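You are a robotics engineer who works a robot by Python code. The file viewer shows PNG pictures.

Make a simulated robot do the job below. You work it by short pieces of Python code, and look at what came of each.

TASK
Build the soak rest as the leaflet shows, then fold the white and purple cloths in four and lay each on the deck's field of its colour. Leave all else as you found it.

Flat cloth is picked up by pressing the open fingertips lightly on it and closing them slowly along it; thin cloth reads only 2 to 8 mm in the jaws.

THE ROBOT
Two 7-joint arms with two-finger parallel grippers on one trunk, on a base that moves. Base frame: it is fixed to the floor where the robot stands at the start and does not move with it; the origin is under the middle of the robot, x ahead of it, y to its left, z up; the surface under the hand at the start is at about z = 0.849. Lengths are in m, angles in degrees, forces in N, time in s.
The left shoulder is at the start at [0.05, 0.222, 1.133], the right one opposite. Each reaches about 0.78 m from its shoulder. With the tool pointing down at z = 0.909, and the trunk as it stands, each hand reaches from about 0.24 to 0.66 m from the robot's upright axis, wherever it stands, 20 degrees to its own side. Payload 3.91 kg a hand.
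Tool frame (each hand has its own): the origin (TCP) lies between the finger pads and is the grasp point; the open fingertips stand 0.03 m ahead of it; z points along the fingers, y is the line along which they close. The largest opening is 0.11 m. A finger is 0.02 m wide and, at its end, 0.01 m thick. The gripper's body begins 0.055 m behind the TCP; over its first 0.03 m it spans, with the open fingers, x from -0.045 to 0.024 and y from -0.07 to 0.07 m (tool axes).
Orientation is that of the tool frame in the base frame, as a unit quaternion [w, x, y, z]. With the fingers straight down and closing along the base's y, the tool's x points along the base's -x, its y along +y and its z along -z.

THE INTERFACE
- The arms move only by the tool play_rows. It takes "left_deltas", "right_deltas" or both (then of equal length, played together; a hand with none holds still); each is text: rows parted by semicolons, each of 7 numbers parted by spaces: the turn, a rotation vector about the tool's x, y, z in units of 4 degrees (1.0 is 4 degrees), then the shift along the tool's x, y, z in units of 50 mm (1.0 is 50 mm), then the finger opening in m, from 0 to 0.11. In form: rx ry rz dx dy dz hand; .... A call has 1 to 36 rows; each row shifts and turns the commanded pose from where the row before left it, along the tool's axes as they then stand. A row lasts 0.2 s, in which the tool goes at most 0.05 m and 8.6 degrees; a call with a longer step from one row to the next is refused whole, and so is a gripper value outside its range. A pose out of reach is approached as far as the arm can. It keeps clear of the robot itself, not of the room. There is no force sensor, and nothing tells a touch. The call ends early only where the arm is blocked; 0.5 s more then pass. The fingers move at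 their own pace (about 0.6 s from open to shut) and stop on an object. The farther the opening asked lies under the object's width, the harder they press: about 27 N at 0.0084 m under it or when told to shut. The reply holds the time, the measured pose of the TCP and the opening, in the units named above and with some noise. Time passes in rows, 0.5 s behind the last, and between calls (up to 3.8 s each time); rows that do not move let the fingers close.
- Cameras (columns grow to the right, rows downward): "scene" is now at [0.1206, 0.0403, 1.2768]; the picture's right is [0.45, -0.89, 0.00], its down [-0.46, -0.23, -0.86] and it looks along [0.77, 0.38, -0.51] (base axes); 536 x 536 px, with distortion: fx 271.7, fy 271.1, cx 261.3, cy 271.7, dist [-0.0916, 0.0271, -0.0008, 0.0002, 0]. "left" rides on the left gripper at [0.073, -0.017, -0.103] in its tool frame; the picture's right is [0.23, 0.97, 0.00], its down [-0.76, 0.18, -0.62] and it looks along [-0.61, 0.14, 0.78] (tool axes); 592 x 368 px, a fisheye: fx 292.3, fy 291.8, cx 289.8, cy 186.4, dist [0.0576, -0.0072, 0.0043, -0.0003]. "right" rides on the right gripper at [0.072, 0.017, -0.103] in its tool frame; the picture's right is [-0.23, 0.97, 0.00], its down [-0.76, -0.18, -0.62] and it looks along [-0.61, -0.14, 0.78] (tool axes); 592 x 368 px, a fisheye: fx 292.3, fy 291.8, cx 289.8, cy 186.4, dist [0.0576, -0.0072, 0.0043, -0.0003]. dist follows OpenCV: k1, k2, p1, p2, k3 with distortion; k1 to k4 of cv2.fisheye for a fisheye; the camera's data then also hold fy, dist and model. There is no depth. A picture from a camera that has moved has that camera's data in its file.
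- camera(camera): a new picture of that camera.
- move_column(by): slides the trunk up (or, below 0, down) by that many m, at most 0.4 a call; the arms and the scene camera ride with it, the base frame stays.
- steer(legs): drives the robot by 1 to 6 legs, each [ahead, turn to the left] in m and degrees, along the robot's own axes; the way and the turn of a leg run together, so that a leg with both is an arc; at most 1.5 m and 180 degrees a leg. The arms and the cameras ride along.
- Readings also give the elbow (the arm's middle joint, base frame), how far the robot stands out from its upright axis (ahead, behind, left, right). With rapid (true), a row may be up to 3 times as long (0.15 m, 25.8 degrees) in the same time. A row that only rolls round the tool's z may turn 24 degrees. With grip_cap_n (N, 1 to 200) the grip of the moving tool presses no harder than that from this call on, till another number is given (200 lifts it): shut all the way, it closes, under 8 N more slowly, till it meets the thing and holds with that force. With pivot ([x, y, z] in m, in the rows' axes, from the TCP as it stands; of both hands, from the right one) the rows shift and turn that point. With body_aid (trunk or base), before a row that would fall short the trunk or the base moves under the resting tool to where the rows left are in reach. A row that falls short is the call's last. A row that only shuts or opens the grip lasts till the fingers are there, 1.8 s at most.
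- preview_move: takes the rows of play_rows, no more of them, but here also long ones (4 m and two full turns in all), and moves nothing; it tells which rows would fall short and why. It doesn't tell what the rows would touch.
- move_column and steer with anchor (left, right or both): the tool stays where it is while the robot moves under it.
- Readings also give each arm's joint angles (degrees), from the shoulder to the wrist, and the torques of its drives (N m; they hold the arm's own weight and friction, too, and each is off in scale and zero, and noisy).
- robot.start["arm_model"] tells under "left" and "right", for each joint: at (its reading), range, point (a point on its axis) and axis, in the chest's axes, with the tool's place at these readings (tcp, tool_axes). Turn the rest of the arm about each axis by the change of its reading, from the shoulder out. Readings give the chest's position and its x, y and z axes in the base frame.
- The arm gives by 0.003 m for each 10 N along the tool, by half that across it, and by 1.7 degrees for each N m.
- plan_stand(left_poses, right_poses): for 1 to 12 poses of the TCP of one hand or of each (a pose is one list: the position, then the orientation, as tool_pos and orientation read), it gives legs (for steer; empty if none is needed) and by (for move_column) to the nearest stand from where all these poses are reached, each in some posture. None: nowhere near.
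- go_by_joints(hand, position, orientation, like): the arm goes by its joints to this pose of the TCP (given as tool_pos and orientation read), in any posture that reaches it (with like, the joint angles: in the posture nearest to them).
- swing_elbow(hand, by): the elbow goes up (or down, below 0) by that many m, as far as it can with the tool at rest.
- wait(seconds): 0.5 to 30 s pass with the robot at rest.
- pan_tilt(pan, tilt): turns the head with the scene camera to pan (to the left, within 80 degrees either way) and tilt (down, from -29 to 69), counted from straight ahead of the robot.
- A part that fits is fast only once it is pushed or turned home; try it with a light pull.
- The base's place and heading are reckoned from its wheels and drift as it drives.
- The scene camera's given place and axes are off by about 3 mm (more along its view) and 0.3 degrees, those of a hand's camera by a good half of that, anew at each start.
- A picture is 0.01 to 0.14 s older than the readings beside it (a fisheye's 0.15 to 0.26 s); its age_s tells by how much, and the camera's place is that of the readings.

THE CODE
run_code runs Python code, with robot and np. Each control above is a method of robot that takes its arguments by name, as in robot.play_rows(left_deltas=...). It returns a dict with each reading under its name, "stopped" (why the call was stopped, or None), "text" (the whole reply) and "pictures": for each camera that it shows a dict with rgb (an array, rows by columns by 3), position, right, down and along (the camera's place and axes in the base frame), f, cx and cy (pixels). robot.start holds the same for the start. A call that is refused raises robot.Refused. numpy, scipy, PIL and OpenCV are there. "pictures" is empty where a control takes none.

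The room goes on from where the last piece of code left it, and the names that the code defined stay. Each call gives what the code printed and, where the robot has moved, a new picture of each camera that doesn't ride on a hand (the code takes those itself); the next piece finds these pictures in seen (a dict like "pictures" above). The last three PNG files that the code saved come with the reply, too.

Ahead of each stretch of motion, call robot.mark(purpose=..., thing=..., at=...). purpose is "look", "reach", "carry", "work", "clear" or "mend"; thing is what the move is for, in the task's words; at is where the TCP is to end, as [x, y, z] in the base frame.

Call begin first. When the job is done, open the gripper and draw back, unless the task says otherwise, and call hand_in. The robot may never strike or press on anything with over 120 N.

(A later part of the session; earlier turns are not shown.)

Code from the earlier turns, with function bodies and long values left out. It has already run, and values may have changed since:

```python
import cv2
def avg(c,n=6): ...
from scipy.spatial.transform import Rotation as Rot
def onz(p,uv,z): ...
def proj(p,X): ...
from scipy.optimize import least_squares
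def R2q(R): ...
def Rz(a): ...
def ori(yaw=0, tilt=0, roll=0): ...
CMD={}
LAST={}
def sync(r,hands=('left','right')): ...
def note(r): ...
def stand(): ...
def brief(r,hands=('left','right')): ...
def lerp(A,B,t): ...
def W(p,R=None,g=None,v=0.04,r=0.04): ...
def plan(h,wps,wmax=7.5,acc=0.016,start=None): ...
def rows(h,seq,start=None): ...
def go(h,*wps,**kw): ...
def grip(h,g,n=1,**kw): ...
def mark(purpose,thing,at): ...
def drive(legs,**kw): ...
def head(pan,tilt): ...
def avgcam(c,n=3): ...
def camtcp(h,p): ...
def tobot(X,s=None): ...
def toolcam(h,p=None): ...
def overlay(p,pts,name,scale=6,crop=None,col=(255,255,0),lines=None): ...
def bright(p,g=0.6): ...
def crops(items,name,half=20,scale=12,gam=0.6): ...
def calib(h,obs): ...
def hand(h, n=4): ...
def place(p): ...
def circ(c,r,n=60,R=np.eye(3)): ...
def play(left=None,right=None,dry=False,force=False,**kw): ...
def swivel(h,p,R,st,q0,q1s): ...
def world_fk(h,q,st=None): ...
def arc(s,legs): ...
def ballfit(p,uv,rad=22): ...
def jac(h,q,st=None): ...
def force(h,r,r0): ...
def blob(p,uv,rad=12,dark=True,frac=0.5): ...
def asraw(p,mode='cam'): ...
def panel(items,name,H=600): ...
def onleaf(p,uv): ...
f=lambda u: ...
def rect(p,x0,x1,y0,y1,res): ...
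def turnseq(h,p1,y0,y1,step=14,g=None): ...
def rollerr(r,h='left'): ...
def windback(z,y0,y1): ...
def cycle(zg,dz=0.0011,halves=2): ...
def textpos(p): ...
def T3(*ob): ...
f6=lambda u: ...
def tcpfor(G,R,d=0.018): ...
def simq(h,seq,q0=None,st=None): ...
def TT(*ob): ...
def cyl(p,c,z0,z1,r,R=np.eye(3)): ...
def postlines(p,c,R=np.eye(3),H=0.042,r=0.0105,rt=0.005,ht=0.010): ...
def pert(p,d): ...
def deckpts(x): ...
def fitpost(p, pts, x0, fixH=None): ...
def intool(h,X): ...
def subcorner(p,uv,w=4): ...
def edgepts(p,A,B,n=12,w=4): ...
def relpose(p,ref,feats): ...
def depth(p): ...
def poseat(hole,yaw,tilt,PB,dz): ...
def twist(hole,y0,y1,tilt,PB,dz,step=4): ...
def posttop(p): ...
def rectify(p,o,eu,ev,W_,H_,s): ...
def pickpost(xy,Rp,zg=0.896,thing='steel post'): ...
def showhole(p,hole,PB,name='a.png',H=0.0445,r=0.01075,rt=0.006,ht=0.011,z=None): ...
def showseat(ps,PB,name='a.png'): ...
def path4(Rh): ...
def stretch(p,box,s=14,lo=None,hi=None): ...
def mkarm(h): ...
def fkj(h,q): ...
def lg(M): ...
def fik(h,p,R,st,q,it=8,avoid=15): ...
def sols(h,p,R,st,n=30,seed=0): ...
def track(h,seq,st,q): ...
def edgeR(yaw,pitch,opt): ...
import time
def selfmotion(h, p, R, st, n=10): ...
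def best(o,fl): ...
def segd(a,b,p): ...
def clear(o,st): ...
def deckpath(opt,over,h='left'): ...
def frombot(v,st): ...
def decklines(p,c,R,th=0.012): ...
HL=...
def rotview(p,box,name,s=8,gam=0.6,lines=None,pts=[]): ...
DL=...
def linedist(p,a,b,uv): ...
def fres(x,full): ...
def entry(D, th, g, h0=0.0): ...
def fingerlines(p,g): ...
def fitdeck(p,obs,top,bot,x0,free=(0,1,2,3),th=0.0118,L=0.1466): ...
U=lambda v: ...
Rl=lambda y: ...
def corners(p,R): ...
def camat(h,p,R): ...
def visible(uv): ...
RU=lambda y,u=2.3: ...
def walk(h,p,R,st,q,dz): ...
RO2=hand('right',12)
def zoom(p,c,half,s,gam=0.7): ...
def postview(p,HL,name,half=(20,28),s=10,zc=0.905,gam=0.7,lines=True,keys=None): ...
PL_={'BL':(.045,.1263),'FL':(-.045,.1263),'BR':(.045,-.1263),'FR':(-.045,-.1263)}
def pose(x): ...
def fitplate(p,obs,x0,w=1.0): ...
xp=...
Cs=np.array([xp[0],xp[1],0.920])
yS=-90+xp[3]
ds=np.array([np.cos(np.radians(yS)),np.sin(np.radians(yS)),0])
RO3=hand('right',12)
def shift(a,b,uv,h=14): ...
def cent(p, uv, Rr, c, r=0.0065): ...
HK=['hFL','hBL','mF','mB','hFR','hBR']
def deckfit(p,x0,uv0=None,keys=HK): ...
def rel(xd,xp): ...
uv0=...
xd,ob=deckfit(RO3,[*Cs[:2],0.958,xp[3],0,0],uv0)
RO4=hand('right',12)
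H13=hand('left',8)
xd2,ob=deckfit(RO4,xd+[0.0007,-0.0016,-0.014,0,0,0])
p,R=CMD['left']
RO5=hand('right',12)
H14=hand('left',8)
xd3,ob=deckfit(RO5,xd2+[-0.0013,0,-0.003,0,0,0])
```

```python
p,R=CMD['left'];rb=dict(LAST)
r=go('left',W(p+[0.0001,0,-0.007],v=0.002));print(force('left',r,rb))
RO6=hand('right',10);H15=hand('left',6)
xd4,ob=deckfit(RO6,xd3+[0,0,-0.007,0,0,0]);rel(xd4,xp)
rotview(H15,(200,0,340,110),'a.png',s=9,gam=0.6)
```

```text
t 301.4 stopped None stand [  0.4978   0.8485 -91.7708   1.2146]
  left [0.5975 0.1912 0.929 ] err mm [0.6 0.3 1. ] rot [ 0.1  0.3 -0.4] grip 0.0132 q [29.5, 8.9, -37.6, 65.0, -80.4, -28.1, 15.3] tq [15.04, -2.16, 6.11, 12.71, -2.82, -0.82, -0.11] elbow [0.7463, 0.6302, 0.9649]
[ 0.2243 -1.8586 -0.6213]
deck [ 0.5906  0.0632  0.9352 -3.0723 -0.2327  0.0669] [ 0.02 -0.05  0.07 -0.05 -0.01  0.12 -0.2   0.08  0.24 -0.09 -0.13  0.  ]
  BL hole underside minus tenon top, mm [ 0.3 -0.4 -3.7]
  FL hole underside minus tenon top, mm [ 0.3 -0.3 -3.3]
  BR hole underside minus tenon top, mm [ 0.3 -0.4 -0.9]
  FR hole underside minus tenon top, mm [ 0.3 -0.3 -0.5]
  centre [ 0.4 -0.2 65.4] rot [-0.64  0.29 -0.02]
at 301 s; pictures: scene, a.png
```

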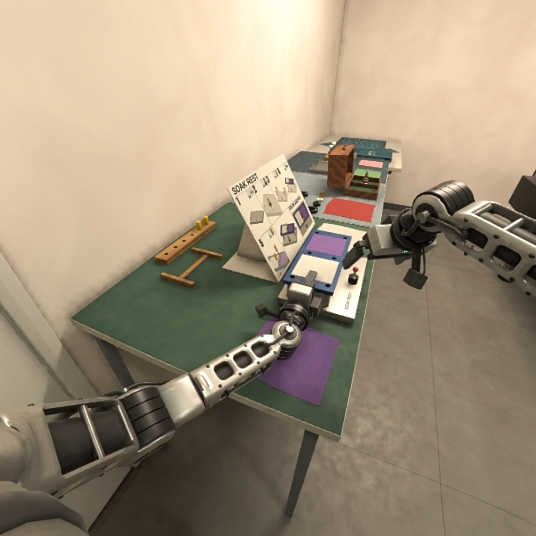

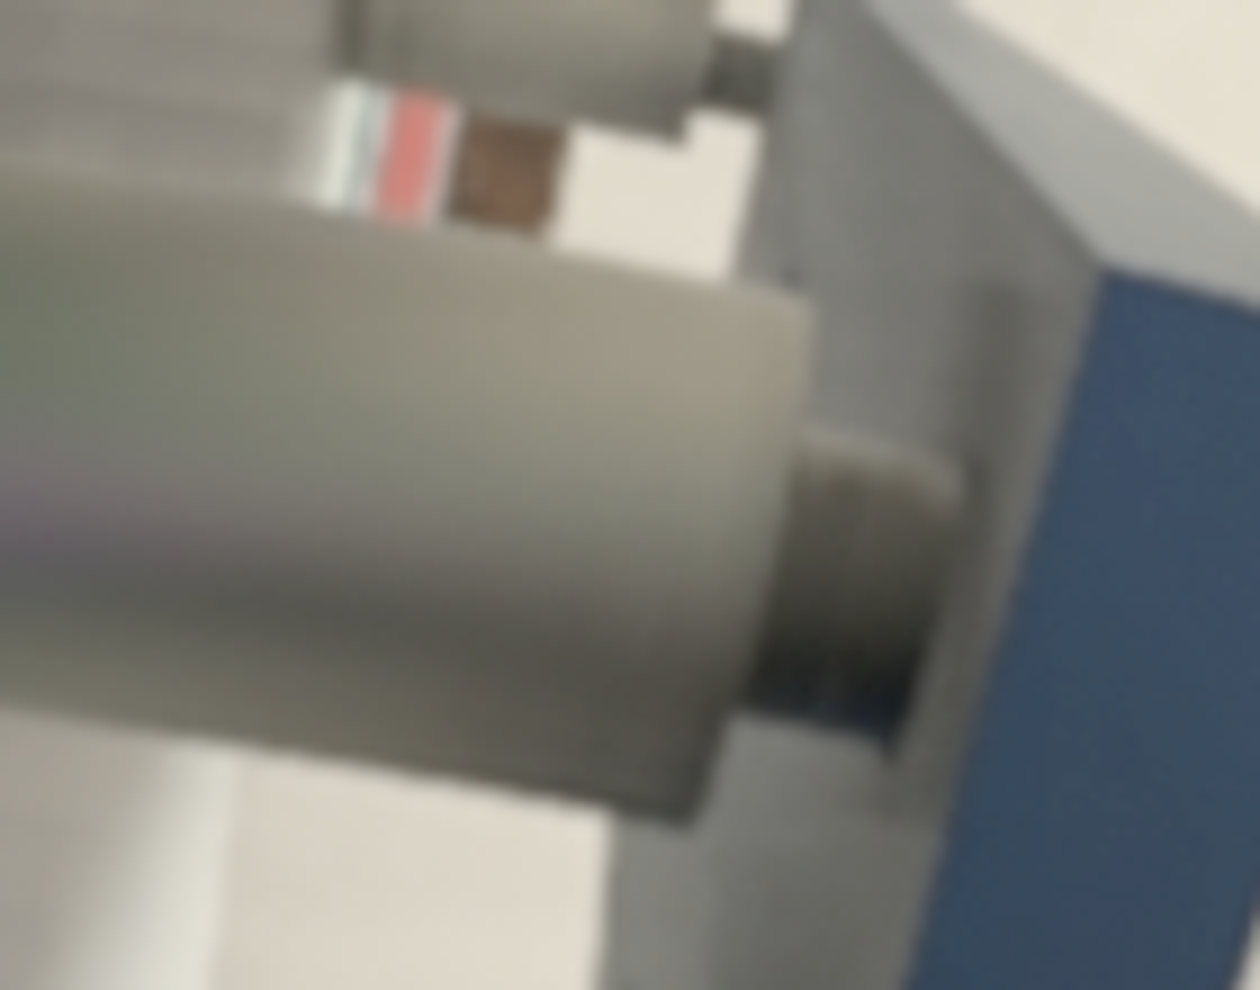

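```python
p,R=CMD['left']
mark('work','deck',p-[0,0,0.009])
r=play(left=plan('left',[W(p,RU(yS,0.4),v=0.002)],wmax=0.5,acc=0.002));print(force('left',r,rb))
RO7=hand('right',10);H16=hand('left',6)
xd5,ob=deckfit(RO7,xd4);rel(xd5,xp)
rotview(H16,(200,0,340,110),'a.png',s=9,gam=0.6)
```

```text
t 302.5 stopped None stand [  0.4977   0.8483 -91.7765   1.2146]
  left [0.5967 0.1908 0.9275] err mm [-0.2 -0.1 -0.5] rot [-0.2  0.1 -0.3] grip 0.0128 q [28.9, 8.7, -36.3, 66.4, -75.4, -27.1, 9.4] tq [14.74, -2.54, 5.65, 12.86, -3.19, -0.67, -0.04] elbow [0.7476, 0.6313, 0.96]
[-0.381  -0.5177 -0.5208]
deck [ 0.5911  0.0604  0.9295 -4.8124 -0.5012 -1.2428] [ 1.42 -1.6  -1.46  1.11 -0.45  0.16 -1.74  1.95 -2.03  1.38  4.36 -2.97]
  BL hole underside minus tenon top, mm [ 5.  -4.6 -9. ]
  FL hole underside minus tenon top, mm [  5.   -1.9 -10.7]
  BR hole underside minus tenon top, mm [-2.7 -4.5 -5. ]
  FR hole underside minus tenon top, mm [-2.7 -1.7 -6.6]
  centre [ 0.9 -3.  59.7] rot [-0.93 -1.02 -1.75]
at 303 s; pictures: scene, a.png
```

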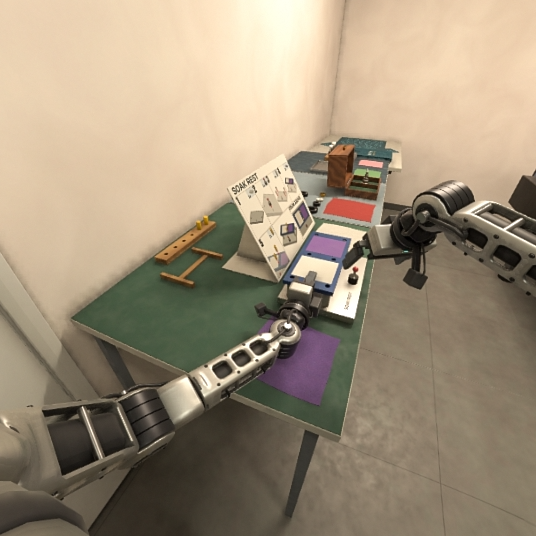

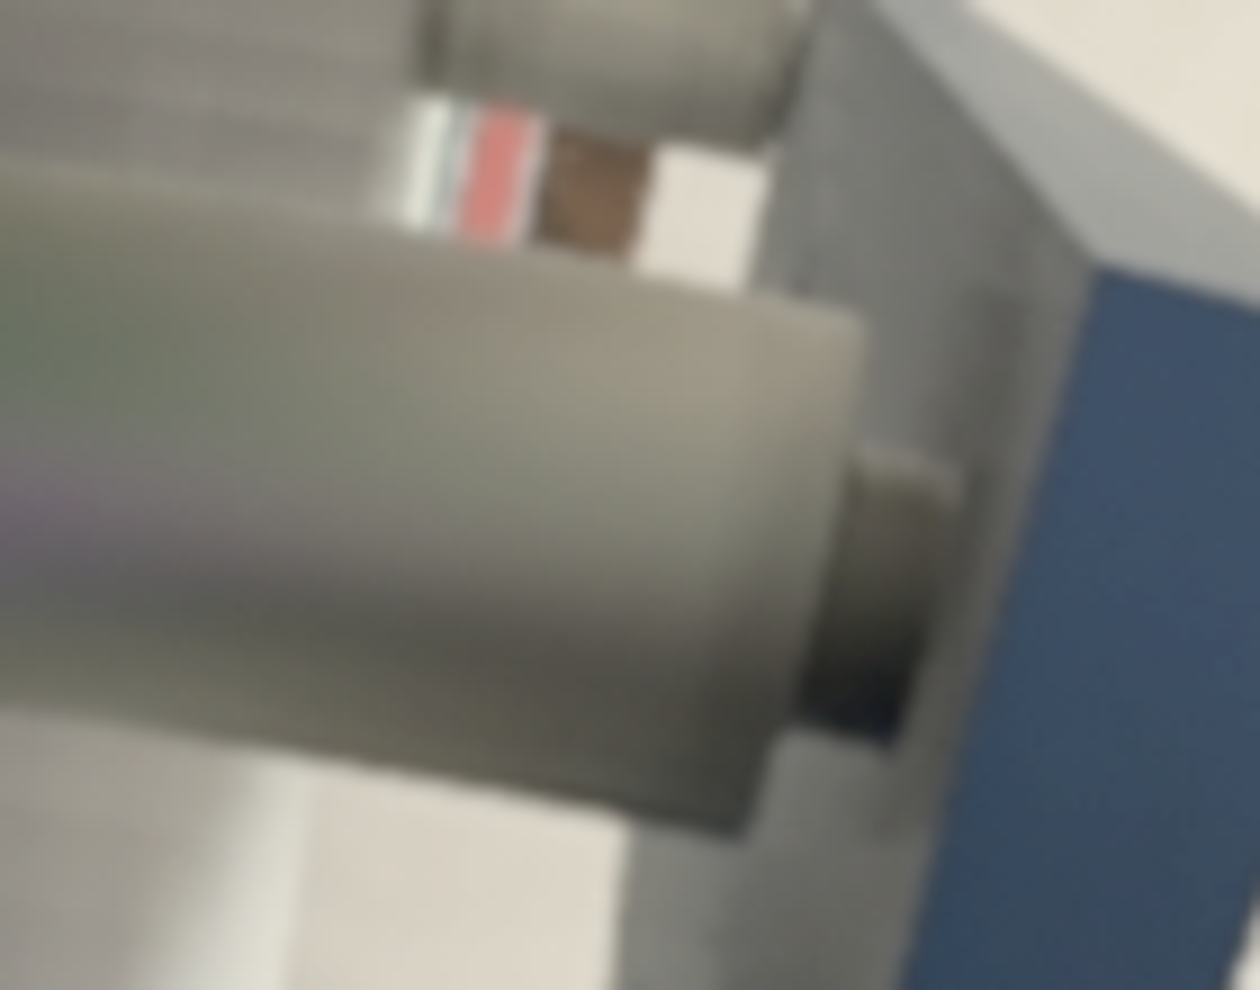

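```python
p,R=CMD['left']
r=play(left=plan('left',[W(p-[0,0,0.0085],RU(yS,0.0),v=0.003)],wmax=0.5,acc=0.002));print(force('left',r,rb))
RO8=hand('right',10);H17=hand('left',6)
rotview(H17,(200,0,340,110),'a.png',s=9,gam=0.6)
cp_,Rp_=pose(xp)
q_=dict(RO8);q_['rgb']=(255*(RO8['rgb']/255.)**0.6).astype(np.uint8)
overlay(q_,[],'b.png',scale=5,crop=(245,0,490,180),lines=decklines(RO8,cp_+Rp_@[0,0,0.0565],Rp_))
```

```text
t 303.5 stopped None stand [  0.4977   0.849  -91.7708   1.2148]
  left [0.5964 0.1917 0.9218] err mm [-0.5  0.8  2.3] rot [-0.4  0.  -0.2] grip 0.012 q [29.1, 8.4, -36.5, 65.1, -76.5, -27.2, 10.7] tq [11.75, -2.13, 3.72, 9.38, -2.19, -0.39, 0.12] elbow [0.7458, 0.6336, 0.96]
[-2.7217 -7.6418 -9.4251]
at 304 s; pictures: scene, a.png, b.png
```

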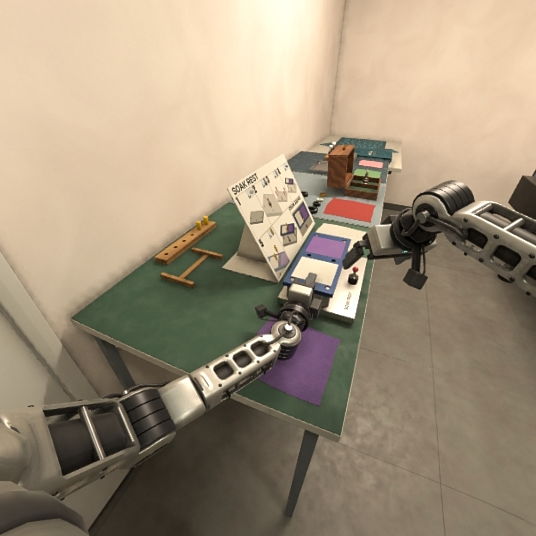

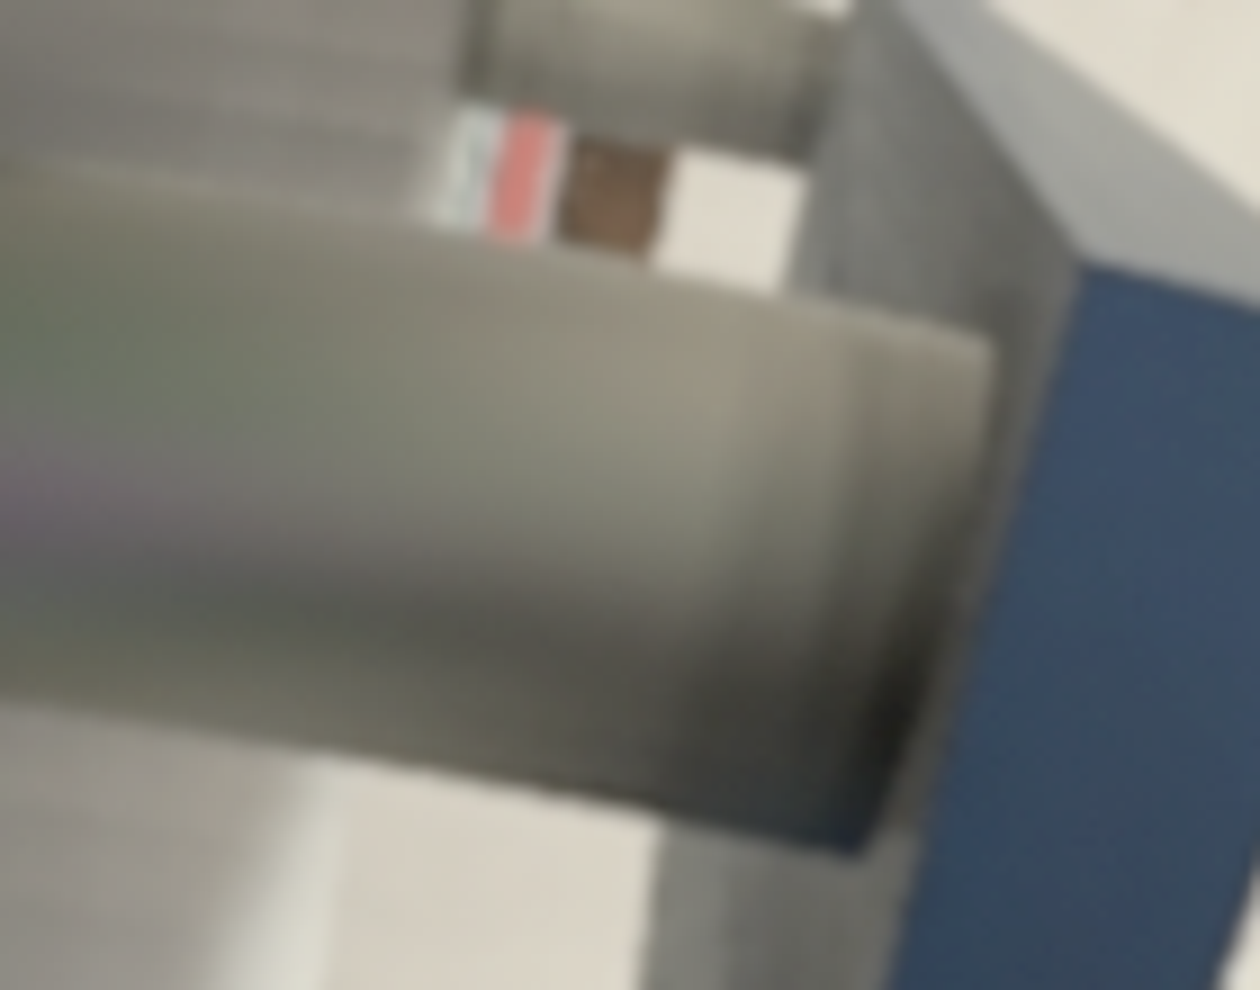

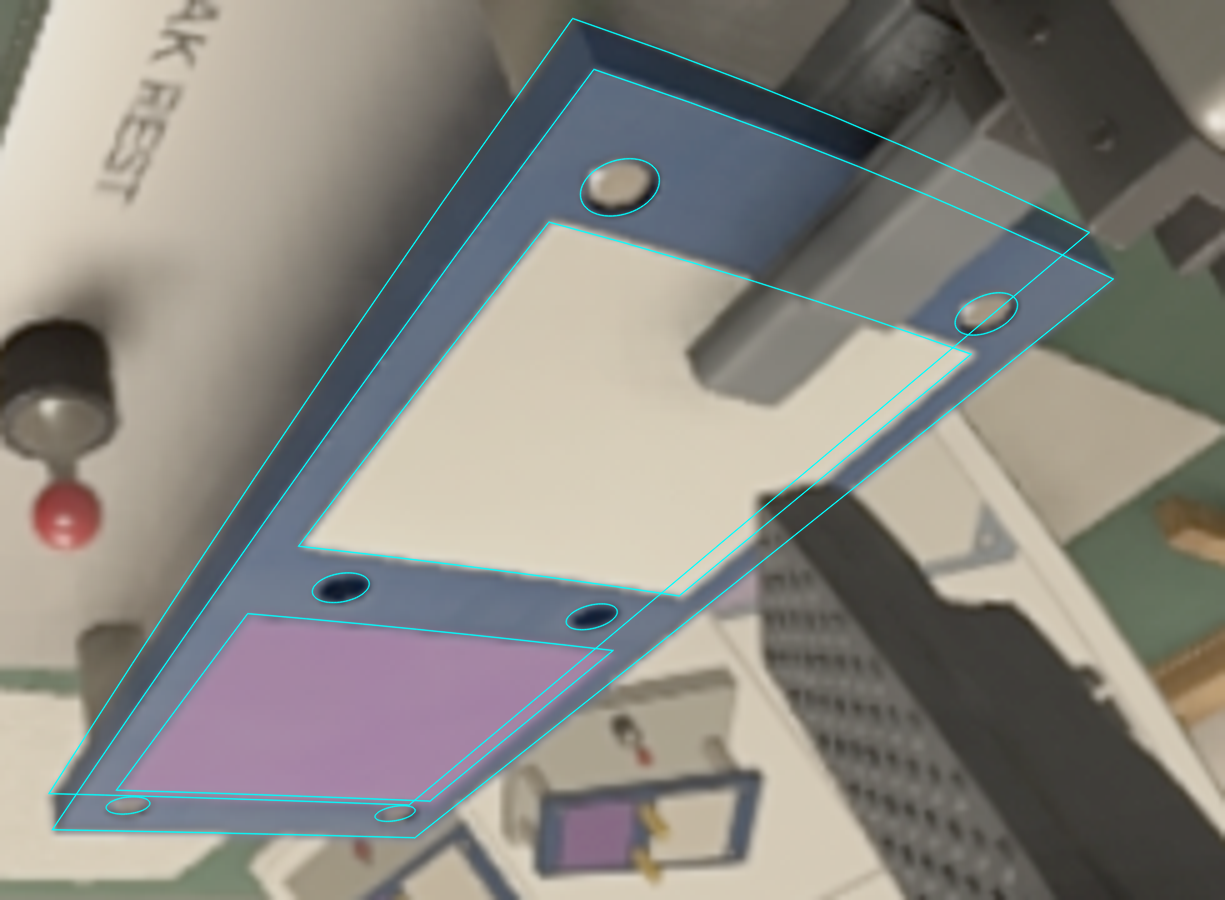

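```python
p,R=CMD['left']
mark('work','deck',p-[0,0,0.005])
r=play(left=[(p-[0,0,0.0025],R,0.0),(p-[0,0,0.005],R,0.0)]);print(force('left',r,rb))
pr=p+[0,0,0.0015]
mark('clear','deck',pr-0.08*ds)
r=play(left=[(p-[0,0,0.001],R,0.0),(pr,R,0.0)],show=False)
r=grip('left',0.036,1)
RO9=hand('right',10);H18=hand('left',6)
xs=np.r_[cp_+Rp_@[0,0,0.0565],xp[3:]]
print(xs,[np.round(onz(RO9,cent(RO9,proj(RO9,xs[:3]+Rp_@[u,0,0]),Rp_,xs[:3]+Rp_@[u,0,0]),xs[2]),4) for u in (-0.035,0.035)])
rotview(H18,(170,0,380,200),'a.png',s=5,gam=0.6)
PIN=[np.array([1.072,-0.070]),np.array([1.0685,-0.118])];MH=[np.array([0.5555,0.0657]),np.array([0.6254,0.0619])]
def pinpath(i,j,tilt,y0,y1):
    Rp=ori(y0,tilt);Rh=ori(y1,tilt);tc=tcpfor([*PIN[i],0.888],Rp,0.02);st_=tcpfor([*MH[j],0.945],Rh,0.02)
    return plan('left',[W(tc,Rp),W(tc+[0,0,0.04]),W([1.0,0.10,1.0],ori(-70,tilt)),W([0.87,0.19,1.01],ori(-85,tilt-5)),W([0.70,0.17,1.02],ori(-100,tilt-5),r=0.06),W(st_+[0,0,0.045],Rh),W(st_,Rh)],start=(tc-0.06*Rp[:,2],Rp,0))
t0=time.time();res=[]
for (x,y) in ((0.727,0.715),(0.78,0.70)):
  for hd in (-120,-135,-151):
    for z in (1.1,1.2):
      for tilt in (35,45):
        st=(x,y,hd,z);seq=pinpath(1,0,tilt,-68,-108)
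        ss=[s for s in selfmotion('left',seq[2][0],seq[2][1],st,n=6) if s[0][1]<90 and s[3]>5]
        ok=[]
        for s in ss[::4]:
            o=track('left',seq[2:],st,s[0])
            if max(x_[1] for x_ in o)<2e-3:
                c_=clear(o,st)
                if c_[1]<1.09 and c_[2]>0.08: ok.append((min(x_[3] for x_ in o),min(x_[4] for x_ in o),np.round(s[0]).astype(int),np.round(s[2][3],2),np.round(o[-1][0]).astype(int),c_))
        if ok: res.append((len(ok),len(ss[::4]),st,tilt,max(ok,key=lambda r:min(r[0],25)+100*r[1])))
print(time.time()-t0)
for r_ in sorted(res,key=lambda r:-min(r[4][0],25)-100*r[4][1]-r[0]): print(*r_[:4],round(r_[4][0]),round(r_[4][1],3),*r_[4][2:])
```

```text
t 304.1 stopped None stand [  0.4963   0.8494 -91.7708   1.2145]
  left [0.5964 0.1916 0.9218] err mm [-0.5  0.7  7.3] rot [-0.7 -0.1 -0.1] grip 0.0127 q [29.3, 8.3, -36.6, 64.5, -77.5, -27.2, 11.7] tq [7.77, -0.98, 2.2, 4.46, -0.83, -0.28, 0.04] elbow [0.7459, 0.6301, 0.9612]
[ -4.2458 -17.5689 -21.2485]
t 306.2 stopped None stand [  0.4961   0.8496 -91.7708   1.2134]
  left [0.5966 0.1918 0.9213] err mm [-0.3  0.9  0.3] rot [ 0.1  0.2 -0.3] grip 0.0361 q [29.2, 8.1, -36.2, 64.5, -76.4, -26.9, 10.6] tq [8.97, -1.76, 2.79, 6.25, -0.77, -0.11, -0.01] elbow [0.743, 0.6297, 0.9642]
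[ 0.5903  0.0635  0.9263 -3.0547  0.4035 -0.2191] [array([0.5556, 0.0651, 0.9263]), array([0.626 , 0.0609, 0.9263])]
44.69063091278076
6 24 (0.727, 0.715, -135, 1.2) 35 5 0.045 [ 43  79 -55  40  75 -46  34] [1.01 0.28 1.16] [ 47  43 -42  92  30 -85  56] [0.31 1.08 0.21 0.47]
6 16 (0.727, 0.715, -151, 1.1) 35 3 0.068 [ 66  62  87  48 130  68 153] [0.83 0.2  1.05] [ 61 -14  54 109 132  93 151] [0.36 0.83 0.12 0.35]
2 20 (0.727, 0.715, -120, 1.2) 45 4 0.052 [ 59  26  57  37 -35 -47  -3] [0.91 0.29 1.08] [ 37  -8  -5  81 -18 -75  17] [0.29 0.91 0.09 0.23]
1 26 (0.727, 0.715, -135, 1.1) 35 7 0.028 [ 32  81 -15  46  56 -65  29] [1.02 0.28 1.06] [-53 137  38  94  79 -54  80] [0.26 1.08 0.22 0.43]
1 18 (0.78, 0.7, -120, 1.2) 35 2 0.056 [ 62  22  52  39 -37 -60   3] [0.94 0.27 1.08] [ 48 -10 -10  65 -14 -82  25] [0.25 0.94 0.11 0.23]
1 18 (0.727, 0.715, -135, 1.1) 45 1 0.046 [  3  72  24  60  37 -63  33] [1.03 0.3  1.02] [-56 134  41 102  59 -57  94] [0.21 1.08 0.09 0.46]
at 306 s; pictures: scene, a.png
```

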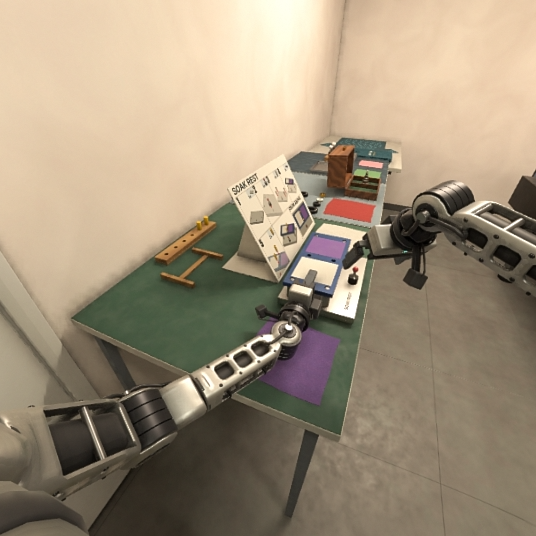

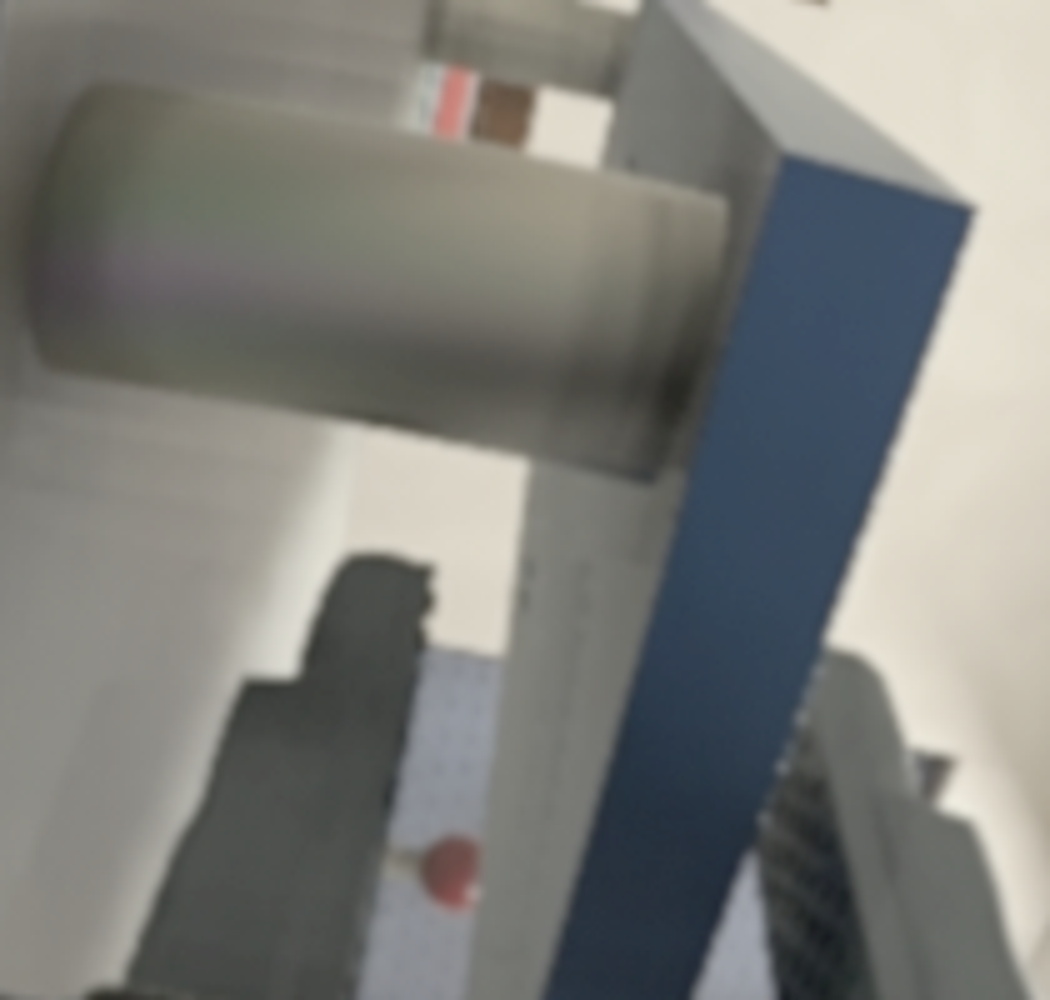

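```python
def pinpath(i,j,tilt,y0,y1):
    Rp=ori(y0,tilt);Rh=ori(y1,tilt);tc=tcpfor([*PIN[i],0.888],Rp,0.02);st_=tcpfor([*MH[j],0.945],Rh,0.02)
    return plan('left',[W(tc,Rp),W(tc+[0,0,0.04]),W([1.0,0.10,1.0],ori(-68,18)),W([0.87,0.19,1.0],ori(-85,10)),W([0.70,0.17,1.01],ori(-100,15),r=0.06),W(st_+[0,0,0.045],Rh),W(st_,Rh)],start=(tc-0.06*Rp[:,2],Rp,0))
t0=time.time();res=[]
for (x,y) in ((0.727,0.715),):
  for hd in (-135,-151,-160):
    for z in (1.15,1.213):
      for tilt in (30,38):
        st=(x,y,hd,z);seq=pinpath(1,0,tilt,-66,-112)
        i0=int(np.argmin([s[0][2] for s in seq[:6]]))
        ss=[s for s in selfmotion('left',seq[i0][0],seq[i0][1],st,n=8) if s[3]>5 and s[2][3][2]>1.05]
        ok=[]
        for s in ss[::4]:
            o=track('left',seq[i0:],st,s[0])
            if max(x_[1] for x_ in o)<2e-3:
                c_=clear(o,st)
                if c_[1]<1.09 and c_[2]>0.08: ok.append((min(x_[3] for x_ in o),min(x_[4] for x_ in o),np.round(s[0]).astype(int),np.round(s[2][3],2),np.round(o[-1][0]).astype(int),c_))
        for k in sorted(ok,key=lambda r:-min(r[0],25)-100*r[1])[:3]: res.append((len(ok),len(ss[::4]),st,tilt,k))
print(time.time()-t0)
for r_ in res: print(*r_[:4],round(r_[4][0]),round(r_[4][1],3),*r_[4][2:])
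```

```text
28.836214780807495
5 21 (0.727, 0.715, -135, 1.15) 30 8 0.031 [ 42  78 -36  39  65 -60  30] [1.01 0.28 1.11] [-57 139  35  91  84 -47  74] [0.29 1.07 0.24 0.46]
5 21 (0.727, 0.715, -135, 1.15) 30 7 0.023 [  36   76  -23   39 -122   63 -151] [1.01 0.28 1.1 ] [ -57  139   34   91  -96   46 -106] [0.29 1.05 0.24 0.45]
5 21 (0.727, 0.715, -135, 1.15) 30 3 0.04 [  96   46  118   39 -111  -44  -16] [0.87 0.23 1.16] [ 121  -20  142   91 -102  -29  -41] [0.32 0.89 0.24 0.28]
6 23 (0.727, 0.715, -135, 1.15) 38 9 0.045 [ 33  87 -47  54  69 -48  47] [1.04 0.29 1.13] [-57 138  33  97  67 -46  89] [0.28 1.08 0.22 0.47]
6 23 (0.727, 0.715, -135, 1.15) 38 9 0.043 [  26   87  -38   54 -112   48 -133] [1.04 0.29 1.13] [ -57  138   33   97 -113   45  -91] [0.29 1.07 0.22 0.46]
6 23 (0.727, 0.715, -135, 1.15) 38 7 0.034 [ 13  85 -23  54  65 -50  46] [1.04 0.3  1.12] [-56 138  32  97  67 -45  89] [0.29 1.05 0.22 0.45]
8 20 (0.727, 0.715, -135, 1.213) 30 13 0.025 [ 45  74 -52  31  75 -50  29] [0.99 0.27 1.15] [ 47  43 -41  88  36 -84  50] [0.32 1.08 0.22 0.47]
8 20 (0.727, 0.715, -135, 1.213) 30 3 0.026 [  85   51  133   31 -118  -39  -11] [0.89 0.23 1.18] [111 -20 141  88 -88 -27 -50] [0.34 0.91 0.24 0.32]
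8 20 (0.727, 0.715, -135, 1.213) 30 2 0.027 [ 77  47 116  31 -93 -45 -13] [0.88 0.23 1.16] [111 -20 140  88 -88 -27 -50] [0.34 0.9  0.24 0.31]
6 23 (0.727, 0.715, -135, 1.213) 38 14 0.047 [ 34  81 -55  47  69 -40  48] [1.02 0.28 1.17] [ 43  45 -42  94  28 -79  55] [0.32 1.08 0.21 0.47]
6 23 (0.727, 0.715, -135, 1.213) 38 13 0.046 [  33   81  -53   47 -111   40 -132] [1.02 0.29 1.17] [  44   45  -43   94 -151   79 -125] [0.31 1.08 0.22 0.47]
6 23 (0.727, 0.715, -135, 1.213) 38 1 0.045 [ 14  60  17  47  30 -57  29] [1.   0.3  1.08] [-65 141  30  94  58 -40 100] [0.21 1.08 0.2  0.47]
16 19 (0.727, 0.715, -151, 1.15) 30 13 0.039 [ 115   69  112   42 -120  -40  -23] [0.86 0.21 1.18] [125  -5 134 105 -87 -28 -64] [0.37 0.86 0.24 0.32]
16 19 (0.727, 0.715, -151, 1.15) 30 10 0.039 [109  68 112  42  67  43 155] [0.85 0.2  1.17] [123  -7 131 105  95  31 117] [0.37 0.86 0.24 0.33]
16 19 (0.727, 0.715, -151, 1.15) 30 7 0.041 [ 122  108 -113   42 -114   60 -156] [0.98 0.27 1.1 ] [  96   82 -101  105 -118   72 -112] [0.2  1.07 0.23 0.46]
10 20 (0.727, 0.715, -151, 1.15) 38 7 0.065 [ 122  116 -111   55 -125   55 -147] [1.01 0.3  1.08] [  95   84 -103  111 -129   69 -104] [0.2  1.07 0.22 0.45]
10 20 (0.727, 0.715, -151, 1.15) 38 8 0.047 [114  64 111  55 -98 -31 -43] [0.83 0.2  1.19] [121 -11 131 111 -59 -31 -84] [0.37 0.83 0.22 0.33]
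10 20 (0.727, 0.715, -151, 1.15) 38 7 0.048 [111  63 111  55  85  32 136] [0.83 0.2  1.19] [120 -11 130 111 120  32  97] [0.37 0.83 0.22 0.33]
17 19 (0.727, 0.715, -151, 1.213) 30 12 0.022 [  81   71  135   34 -108  -40  -23] [0.86 0.21 1.19] [112  -6 132 103 -68 -32 -73] [0.4  0.87 0.24 0.36]
17 19 (0.727, 0.715, -151, 1.213) 30 12 0.023 [ 77  70 132  34  79  42 156] [0.86 0.21 1.18] [110  -8 130 103 112  34 108] [0.4  0.87 0.24 0.36]
17 19 (0.727, 0.715, -151, 1.213) 30 9 0.025 [-31  68  52  34  55 -56  19] [0.96 0.27 1.12] [-54 107  30 103  61 -53  81] [0.2  1.05 0.22 0.43]
15 25 (0.727, 0.715, -151, 1.213) 38 12 0.035 [  99   69  131   49 -100  -24  -44] [0.85 0.2  1.21] [110  -9 133 108 -44 -33 -92] [0.4  0.85 0.22 0.36]
15 25 (0.727, 0.715, -151, 1.213) 38 12 0.034 [101  70 131  49  78  23 136] [0.85 0.2  1.22] [110  -9 133 108 136  33  87] [0.4  0.85 0.22 0.36]
15 25 (0.727, 0.715, -151, 1.213) 38 8 0.051 [-45  62  54  49  52 -48  33] [0.99 0.3  1.12] [-54 106  27 108  46 -54  93] [0.2  1.05 0.22 0.43]
13 22 (0.727, 0.715, -160, 1.15) 30 11 0.033 [130  83  89  35  68  45 155] [0.84 0.2  1.16] [113  -4 115 111 106  46 111] [0.41 0.85 0.24 0.37]
13 22 (0.727, 0.715, -160, 1.15) 30 11 0.032 [ 122   83   93   35 -109  -46  -26] [0.84 0.2  1.16] [106  -7 109 111 -71 -53 -66] [0.41 0.85 0.24 0.38]
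13 22 (0.727, 0.715, -160, 1.15) 30 11 0.03 [ 148   82   79   35 -121  -43  -24] [0.85 0.21 1.17] [134  10 132 111 -82 -20 -79] [0.41 0.86 0.24 0.34]
10 19 (0.727, 0.715, -160, 1.15) 38 12 0.046 [124  76  96  51  86  35 135] [0.82 0.2  1.18] [107  -9 112 117 125  50 102] [0.41 0.82 0.22 0.37]
10 19 (0.727, 0.715, -160, 1.15) 38 12 0.045 [133  77  92  51 -99 -32 -44] [0.82 0.2  1.18] [112  -6 117 117 -56 -45 -83] [0.41 0.83 0.22 0.36]
10 19 (0.727, 0.715, -160, 1.15) 38 12 0.043 [149  76  84  51  71  29 138] [0.83 0.2  1.19] [125   2 127 117 127  32  83] [0.41 0.84 0.22 0.34]
8 15 (0.727, 0.715, -160, 1.213) 30 11 0.011 [ 143   92   96   25 -137  -38  -17] [0.87 0.22 1.19] [120  10 134 109 -61 -26 -93] [0.42 0.89 0.24 0.39]
8 15 (0.727, 0.715, -160, 1.213) 30 11 0.007 [ 123   93  120   25 -142  -37  -16] [0.88 0.22 1.19] [100  -4 116 109 -60 -49 -72] [0.42 0.89 0.24 0.4 ]
8 15 (0.727, 0.715, -160, 1.213) 30 10 0.011 [ 164   92   71   25 -132  -38  -18] [0.87 0.22 1.18] [123  12 136 109 -60 -24 -96] [0.42 0.88 0.24 0.39]
16 27 (0.727, 0.715, -160, 1.213) 38 11 0.028 [149  85  92  44  64  22 140] [0.86 0.21 1.22] [116   6 133 114 143  34  71] [0.43 0.86 0.22 0.39]
16 27 (0.727, 0.715, -160, 1.213) 38 11 0.027 [ 130   85  107   44 -110  -24  -42] [0.85 0.21 1.21] [109   0 127 113 -41 -40 -97] [0.43 0.85 0.22 0.39]
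16 27 (0.727, 0.715, -160, 1.213) 38 11 0.026 [125  85 111  44  71  24 137] [0.85 0.21 1.21] [106  -2 125 114 138  42  87] [0.43 0.85 0.22 0.39]
at 306 s; pictures: none, as the robot has not moved
```

```python
for hd in (-143,-151):
    st=(0.727,0.715,hd,1.213);seq=pinpath(1,0,36,-66,-112);i0=int(np.argmin([s[0][2] for s in seq[:6]]))
    ss=[s for s in selfmotion('left',seq[i0][0],seq[i0][1],st,n=12) if s[3]>3 and s[2][3][2]>1.1 and s[2][3][0]>0.92 and 0<s[0][4]]
    for s in sorted(ss,key=lambda s:(s[0][1]>90,s[2][3][2]))[::3]:
        o=track('left',seq[i0:],st,s[0]);Q=np.array([x[0] for x in o])
        print(hd,np.round(s[0]),np.round(s[2][3],2),'->',np.round(Q[-1]),'err',round(max(x[1] for x in o),3),'marg',round(min(x[3] for x in o)),'rate',int(abs(np.diff(Q,axis=0)).max()),clear(o,st)[:2])
```

```text
-143 [-16.  67.  33.  47.  46. -53.  31.] [1.   0.29 1.11] -> [-59. 127.  26. 100.  56. -44.  97.] err 0.0 marg 7 rate 22 [0.2  1.08]
-143 [-28.  74.  25.  47.  61. -47.  38.] [1.01 0.29 1.14] -> [-59. 127.  26. 100.  56. -44.  97.] err 0.0 marg 7 rate 28 [0.2  1.08]
-143 [-42.  81.  20.  47.  76. -39.  42.] [1.01 0.28 1.17] -> [-59. 127.  26. 100.  56. -44.  97.] err 0.0 marg 7 rate 37 [0.2  1.08]
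-143 [-61.  86.  27.  47.  87. -34.  43.] [1.   0.27 1.19] -> [-59. 127.  26. 100.  56. -44.  97.] err 0.0 marg 7 rate 32 [0.2  1.08]
-151 [-35.  61.  58.  46.  45. -54.  26.] [0.98 0.29 1.1 ] -> [-54. 106.  28. 107.  50. -53.  90.] err 0.0 marg 8 rate 16 [0.2  1.05]
-151 [-49.  66.  52.  46.  60. -47.  32.] [0.99 0.29 1.13] -> [-54. 106.  28. 107.  50. -53.  90.] err 0.0 marg 8 rate 16 [0.2  1.05]
at 306 s; pictures: none, as the robot has not moved
```

```python
q4p=[34.6,119.9,-97.0,78.1,112.3,-26.9,51.0]
for z in (1.213,1.17,1.13):
  for i,j,tilt in ((0,0,32),(1,1,36),(1,1,42)):
    st=(0.727,0.715,-151,z);seq=pinpath(i,j,tilt,-62,-112)
    pre=plan('left',[W(seq[0][0],seq[0][1])],start=(np.array([1.057,0.007,0.966]),ori(-58,26),0))
    o=track('left',pre+seq,st,q4p);Q=np.array([x[0] for x in o]);k=np.argmin(Q[:,3])
    print(z,i,tilt,np.round(Q[k]),np.round(o[k][2][3],2),'->',np.round(Q[-1]),'err',round(max(x[1] for x in o),4),'maxq2',Q[:,1].max().round(),'rate',int(abs(np.diff(Q,axis=0)).max()),clear(o,st)[:3])
```

```text
1.213 0 32 [  42.  107. -103.   58.  117.  -25.   40.] [0.97 0.27 1.26] -> [-46. 114.  15. 104.  60. -46.  89.] err 0.0 maxq2 142.0 rate 15 [0.39 1.   0.24]
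1.213 1 36 [  41.   96. -103.   40.  125.  -27.   32.] [0.95 0.24 1.22] -> [  1.  99. -28. 113.  46. -50.  85.] err 0.0 maxq2 142.0 rate 16 [0.39 1.   0.23]
1.213 1 42 [ 23.  99. -92.  49. 111. -16.  53.] [0.94 0.24 1.24] -> [-10. 105. -24. 116.  33. -47. 101.] err 0.0 maxq2 142.0 rate 16 [0.39 0.98 0.21]
1.17 0 32 [ 39. 112. -95.  61. 114. -30.  40.] [0.98 0.28 1.24] -> [-35. 113.  13. 106.  66. -52.  82.] err 0.012 maxq2 146.0 rate 16 [0.36 1.   0.24]
1.17 1 36 [ 39. 102. -93.  46. 116. -31.  36.] [0.96 0.25 1.2 ] -> [  7. 106. -29. 116.  55. -51.  81.] err 0.0113 maxq2 146.0 rate 14 [0.36 1.   0.23]
1.17 1 42 [ 27. 105. -89.  54. 107. -21.  52.] [0.96 0.25 1.22] -> [  5. 107. -32. 119.  42. -49.  93.] err 0.0145 maxq2 146.0 rate 12 [0.37 0.99 0.21]
1.13 0 32 [ 38. 116. -90.  63. 113. -35.  39.] [0.99 0.29 1.22] -> [ 28.  72. -18. 107.  50. -88.  58.] err 0.0353 maxq2 146.0 rate 21 [0.32 1.03 0.2 ]
1.13 1 36 [ 37. 107. -85.  48. 113. -36.  36.] [0.97 0.26 1.19] -> [ 25. 104. -37. 117.  61. -59.  72.] err 0.0344 maxq2 146.0 rate 12 [0.32 1.03 0.23]
1.13 1 42 [ 28. 110. -85.  57. 106. -26.  50.] [0.96 0.26 1.2 ] -> [ 24. 106. -40. 120.  50. -55.  82.] err 0.0371 maxq2 146.0 rate 11 [0.32 1.03 0.21]
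at 306 s; pictures: none, as the robot has not moved
```

```python
st=stand();p,R=CMD['left']
Rr=ori(st[2]+0,0);prr=frombot([0.42,-0.27,1.09],st)
mark('clear','deck',p-0.09*ds+[0.02,0,0.09])
sl=plan('left',[W(p-0.062*ds,v=0.02,r=0.008),W(p-0.085*ds+[0.03,0,0.09],edgeR(-92,15,'B'),v=0.03)])
sr=plan('right',[W(prr,Rr,0.11,v=0.035)])
r=play(left=sl,right=sr)
stN=(0.727,0.715,-151,1.213)
pw=np.array([0.64,0.18,1.04]);Rw=ori(-104,12)
qw=fik('left',pw,Rw,stN,[-35,130,-10,115,105,-35,55],it=20)[0];print(np.round(qw))
pD=frombot(tobot(pw,stN),st);RD=Rz(st[2]-stN[2])@Rw;qa=np.array(r['left_joint angles'])
F=[fkj('left',qa+(qw-qa)*t) for t in np.linspace(0,1,13)]
X=np.array([frombot(f[0]+[0,0,st[3]],st) for f in F]);E=np.array([frombot(f[2][3]+[0,0,st[3]],st) for f in F])
print(np.round(np.c_[X,E],2),max(segd(X[0],X[-1],x) for x in X))
```

```text
t 309.6 stopped None stand [  0.4961   0.8496 -91.7708   1.2134]
  left [0.63   0.2764 1.011 ] err mm [-1.5  0.6 -0. ] rot [-0.1 -0.1  0. ] grip 0.0361 q [24.7, 24.6, -37.1, 108.3, -17.5, -56.2, -38.8] tq [7.35, 0.52, 5.13, 5.59, -0.96, 0.47, -0.01] elbow [0.8251, 0.6602, 0.9702]
  right [0.2136 0.4388 1.0906] err mm [0.3 0.7 0.6] rot [0.1 0.1 0.2] grip 0.1099 q [86.3, 58.7, -72.4, 107.5, -87.4, 104.5, -131.4] tq [8.71, -0.53, 4.28, -0.63, -0.02, 0.02, 0.01] elbow [0.0216, 0.6411, 1.2078]
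[ -6. 133. -19. 124. 104. -45.  75.]
[[0.63 0.28 1.01 0.83 0.66 0.97]
 [0.68 0.29 0.98 0.87 0.68 0.98]
 [0.72 0.3  0.95 0.91 0.7  1.01]
 [0.77 0.32 0.94 0.94 0.71 1.03]
 [0.81 0.35 0.93 0.97 0.73 1.07]
 [0.84 0.37 0.93 0.99 0.74 1.11]
 [0.87 0.39 0.94 1.01 0.76 1.15]
 [0.9  0.42 0.95 1.01 0.76 1.19]
 [0.91 0.44 0.97 1.01 0.77 1.24]
 [0.92 0.46 0.98 1.   0.77 1.29]
 [0.92 0.47 1.   0.99 0.76 1.33]
 [0.92 0.49 1.02 0.97 0.76 1.37]
 [0.91 0.5  1.04 0.94 0.75 1.41]] 0.11677748112954017
at 310 s; pictures: scene
```

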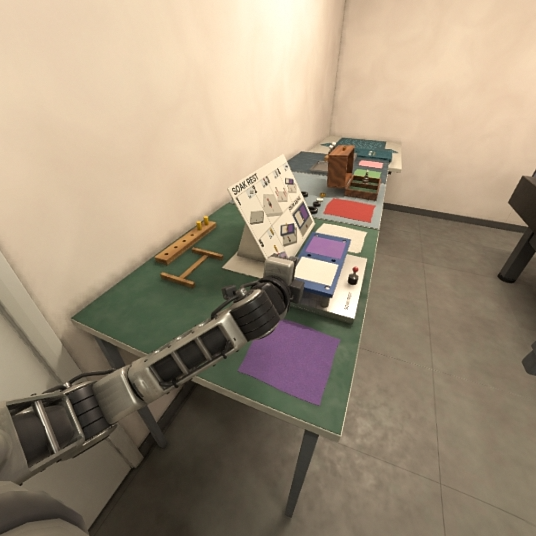

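```python
def byjoints(h,p,R,like):
    r=note(robot.go_by_joints(hand=h,position=[float(v) for v in p],orientation=[float(v) for v in R2q(R)],like=[float(v) for v in like]))
    CMD[h]=(np.array(p,float),R);brief(r,(h,));return r
mark('reach','yellow pin',pD)
try:
    r=byjoints('left',pD,RD,qw)
except robot.Refused as e: print('refused',e)
```

```text
t 313.7 stopped None stand [  0.4961   0.8496 -91.7708   1.2136]
  left [0.9116 0.5012 1.0392] err mm [ 0.3  0.1 -0.8] rot [-0.  -0.  -0.2] grip 0.0361 q [-4.6, 130.3, -18.9, 123.8, 102.3, -47.2, 75.4] tq [3.76, 7.18, 5.59, -2.02, -0.31, 0.13, 0.02] elbow [0.9483, 0.7506, 1.3973]
at 314 s; pictures: scene
```

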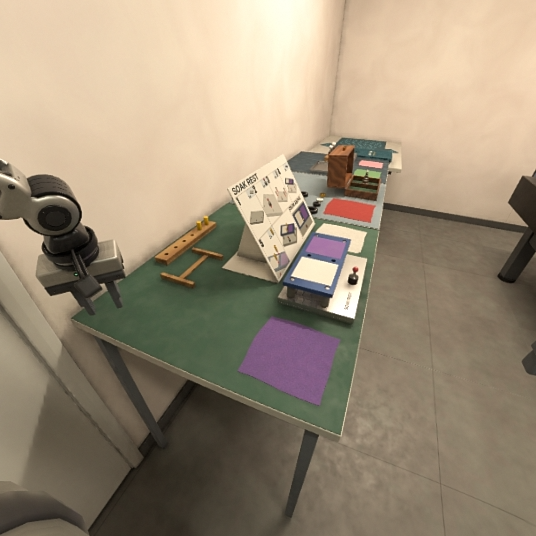

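```python
SD3=avg('scene',8)
x_,y_,h_=LAST['robot x, y, heading'];v=np.array([0.728-x_,0.714-y_]);hb=np.degrees(np.arctan2(v[1],v[0]))-180
legs=[[0,float(hb-h_)],[-float(np.linalg.norm(v)),0],[0,float(-151.5-hb)]];print(legs)
mark('reach','yellow pin',pw)
r=drive(legs)
head(62,45)
SN=avg('scene',8);LN=hand('left',6)
overlay(LN,[],'a.png',scale=2,lines=decklines(LN,xs[:3],Rz(xs[3])))
```

```text
[[0, -118.74699376780411], [-0.266210931405906, 0], [0, 58.946993767804116]]
t 323.4 stopped None stand [   0.7234    0.722  -150.3638    1.2134]
  left [0.6435 0.187  1.0402] err mm [0. 0. 0.] rot [0. 0. 0.] grip 0.0361 q [-4.5, 130.1, -18.9, 123.8, 102.1, -47.3, 75.4] tq [3.85, 7.02, 5.53, -2.53, -0.2, 0.05, -0.03] elbow [0.8772, 0.2865, 1.3989]
  right [0.2276 0.7493 1.0902] err mm [0. 0. 0.] rot [0. 0. 0.] grip 0.1099 q [86.2, 58.7, -72.3, 107.6, -87.5, 104.4, -131.4] tq [8.93, -0.46, 4.36, -0.29, 0.03, -0.01, 0.03] elbow [0.3019, 1.0168, 1.2068]
at 325 s; pictures: scene, a.png
```

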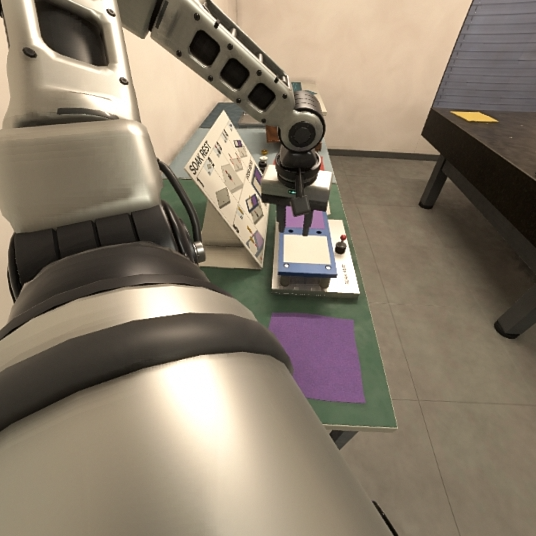

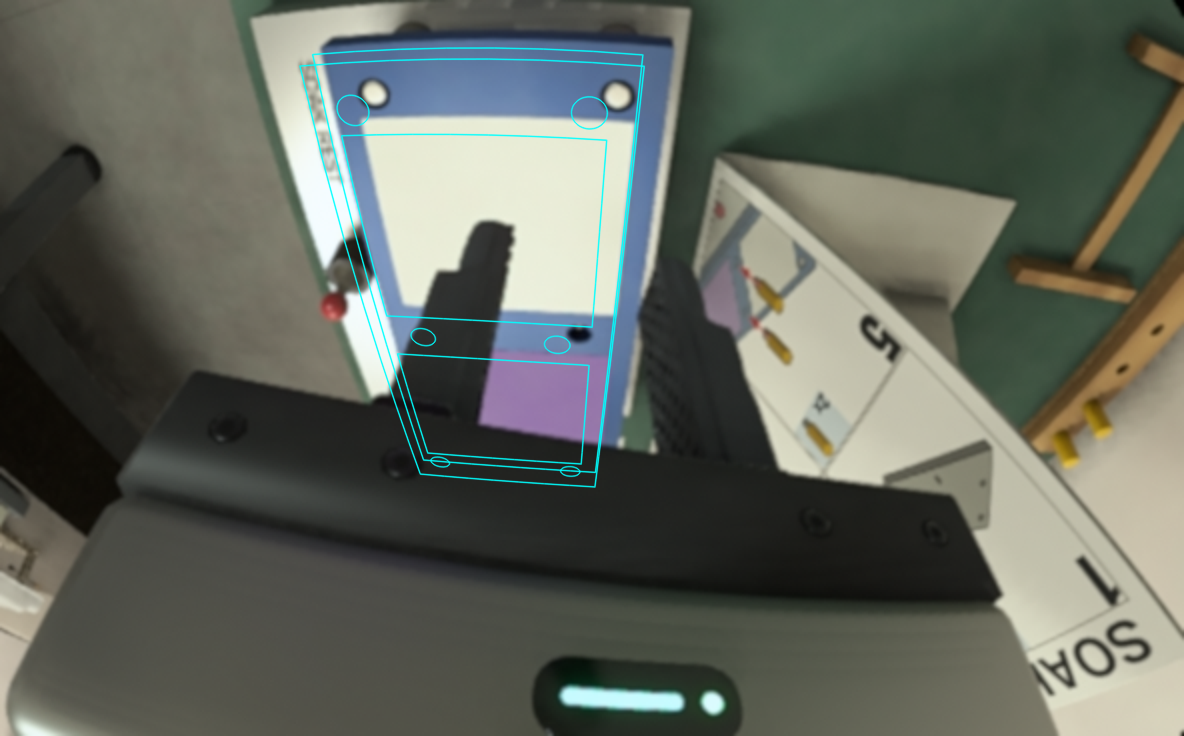

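```python
A_=np.array([onz(LN,np.array(uv)/2,z)[:2] for uv,z in [((373.5,93),0.925),((618,96),0.925),((578.5,333),0.926)]]);print(A_)
cN=np.mean(list(HL.values()),0);B_=np.array([cN+(Rz(-3.7)@[u,v,0])[:2] for u,v in [(-.045,.1263),(.045,.1263),(.035,0)]])
def rigid(B,A):
    b=B-B.mean(0);a=A-A.mean(0);th=np.degrees(np.arctan2((b[:,0]*a[:,1]-b[:,1]*a[:,0]).sum(),(a*b).sum()));R=Rz(th)[:2,:2];t=A.mean(0)-R@B.mean(0);print('turn',round(th,2),'res',np.round(B@R.T+t-A,4).tolist());return lambda X:np.array(X)@R.T+t
TN=rigid(B_,A_)
PIN2=[TN([1.0728,-0.0695]),TN([1.0696,-0.118])];MH=[TN(cN+(Rz(-3.7)@[u,0,0])[:2]) for u in (-0.035,0.035)];print(PIN2,MH,TN([0.76,0.118]))
print([np.round(onz(LN,np.array(uv)/2,0.869),3) for uv in [(1158,330),(1122,369),(1091,406),(1061,438)]])
Rp=ori(-62,32);tc=tcpfor([*PIN2[0],0.888],Rp,0.02);pre=tc-0.055*Rp[:,2]
seq=plan('left',[W([0.78,0.205,1.005],ori(-96,10),0.04,v=0.045),W([0.89,0.20,0.995],ori(-84,12),v=0.045),W([1.01,0.11,0.985],ori(-68,22),v=0.045),W(pre,Rp,v=0.035)])
o=track('left',seq,stand(),LAST['left_joint angles']);print(len(seq),max(x[1] for x in o),np.round(o[-1][0]),max(x[0][1] for x in o),clear(o,stand()))
mark('reach','yellow pin',tc)
r=play(left=seq)
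K1=hand('left',6)
def pinlines(p,c,H=0.032,r=0.009): return cyl(p,c,0,H,r)
c=proj(K1,[*PIN2[0],0.885]).astype(int)
overlay(K1,[],'a.png',scale=6,crop=(c[0]-90,c[1]-70,c[0]+90,c[1]+80),lines=sum([pinlines(K1,[*v,0.869]) for v in PIN2],[]));print(c)
```

```text
[[0.5618 0.1975]
 [0.6526 0.1932]
 [0.6367 0.0697]]
turn 1.32 res [[0.0003, 0.0004], [-0.0005, 0.0009], [0.0001, -0.0013]]
[array([ 1.0901, -0.0541]), array([ 1.088 , -0.1027])] [array([0.5669, 0.0713]), array([0.6369, 0.0684])] [0.7731 0.1262]
[array([1.091, 0.043, 0.869]), array([ 1.087, -0.005,  0.869]), array([ 1.089, -0.056,  0.869]), array([ 1.089, -0.107,  0.869])]
16 5.289754840138206e-10 [  41.  114. -102.   70.  106.  -23.   50.] 142.16658473384268 [0.38 1.   0.26 0.42]
t 328.6 stopped None stand [   0.7234    0.7222 -150.3511    1.2137]
  left [ 1.0699 -0.0173  0.9523] err mm [-1.6  1.7  0.7] rot [ 0.  -0.1  0.2] grip 0.04 q [38.6, 114.1, -100.8, 70.5, 106.6, -21.7, 51.0] tq [-1.02, 10.89, 3.66, -3.85, -0.28, 0.31, 0.01] elbow [0.9883, 0.2949, 1.2928]
[289  99]
at 329 s; pictures: scene, a.png
```

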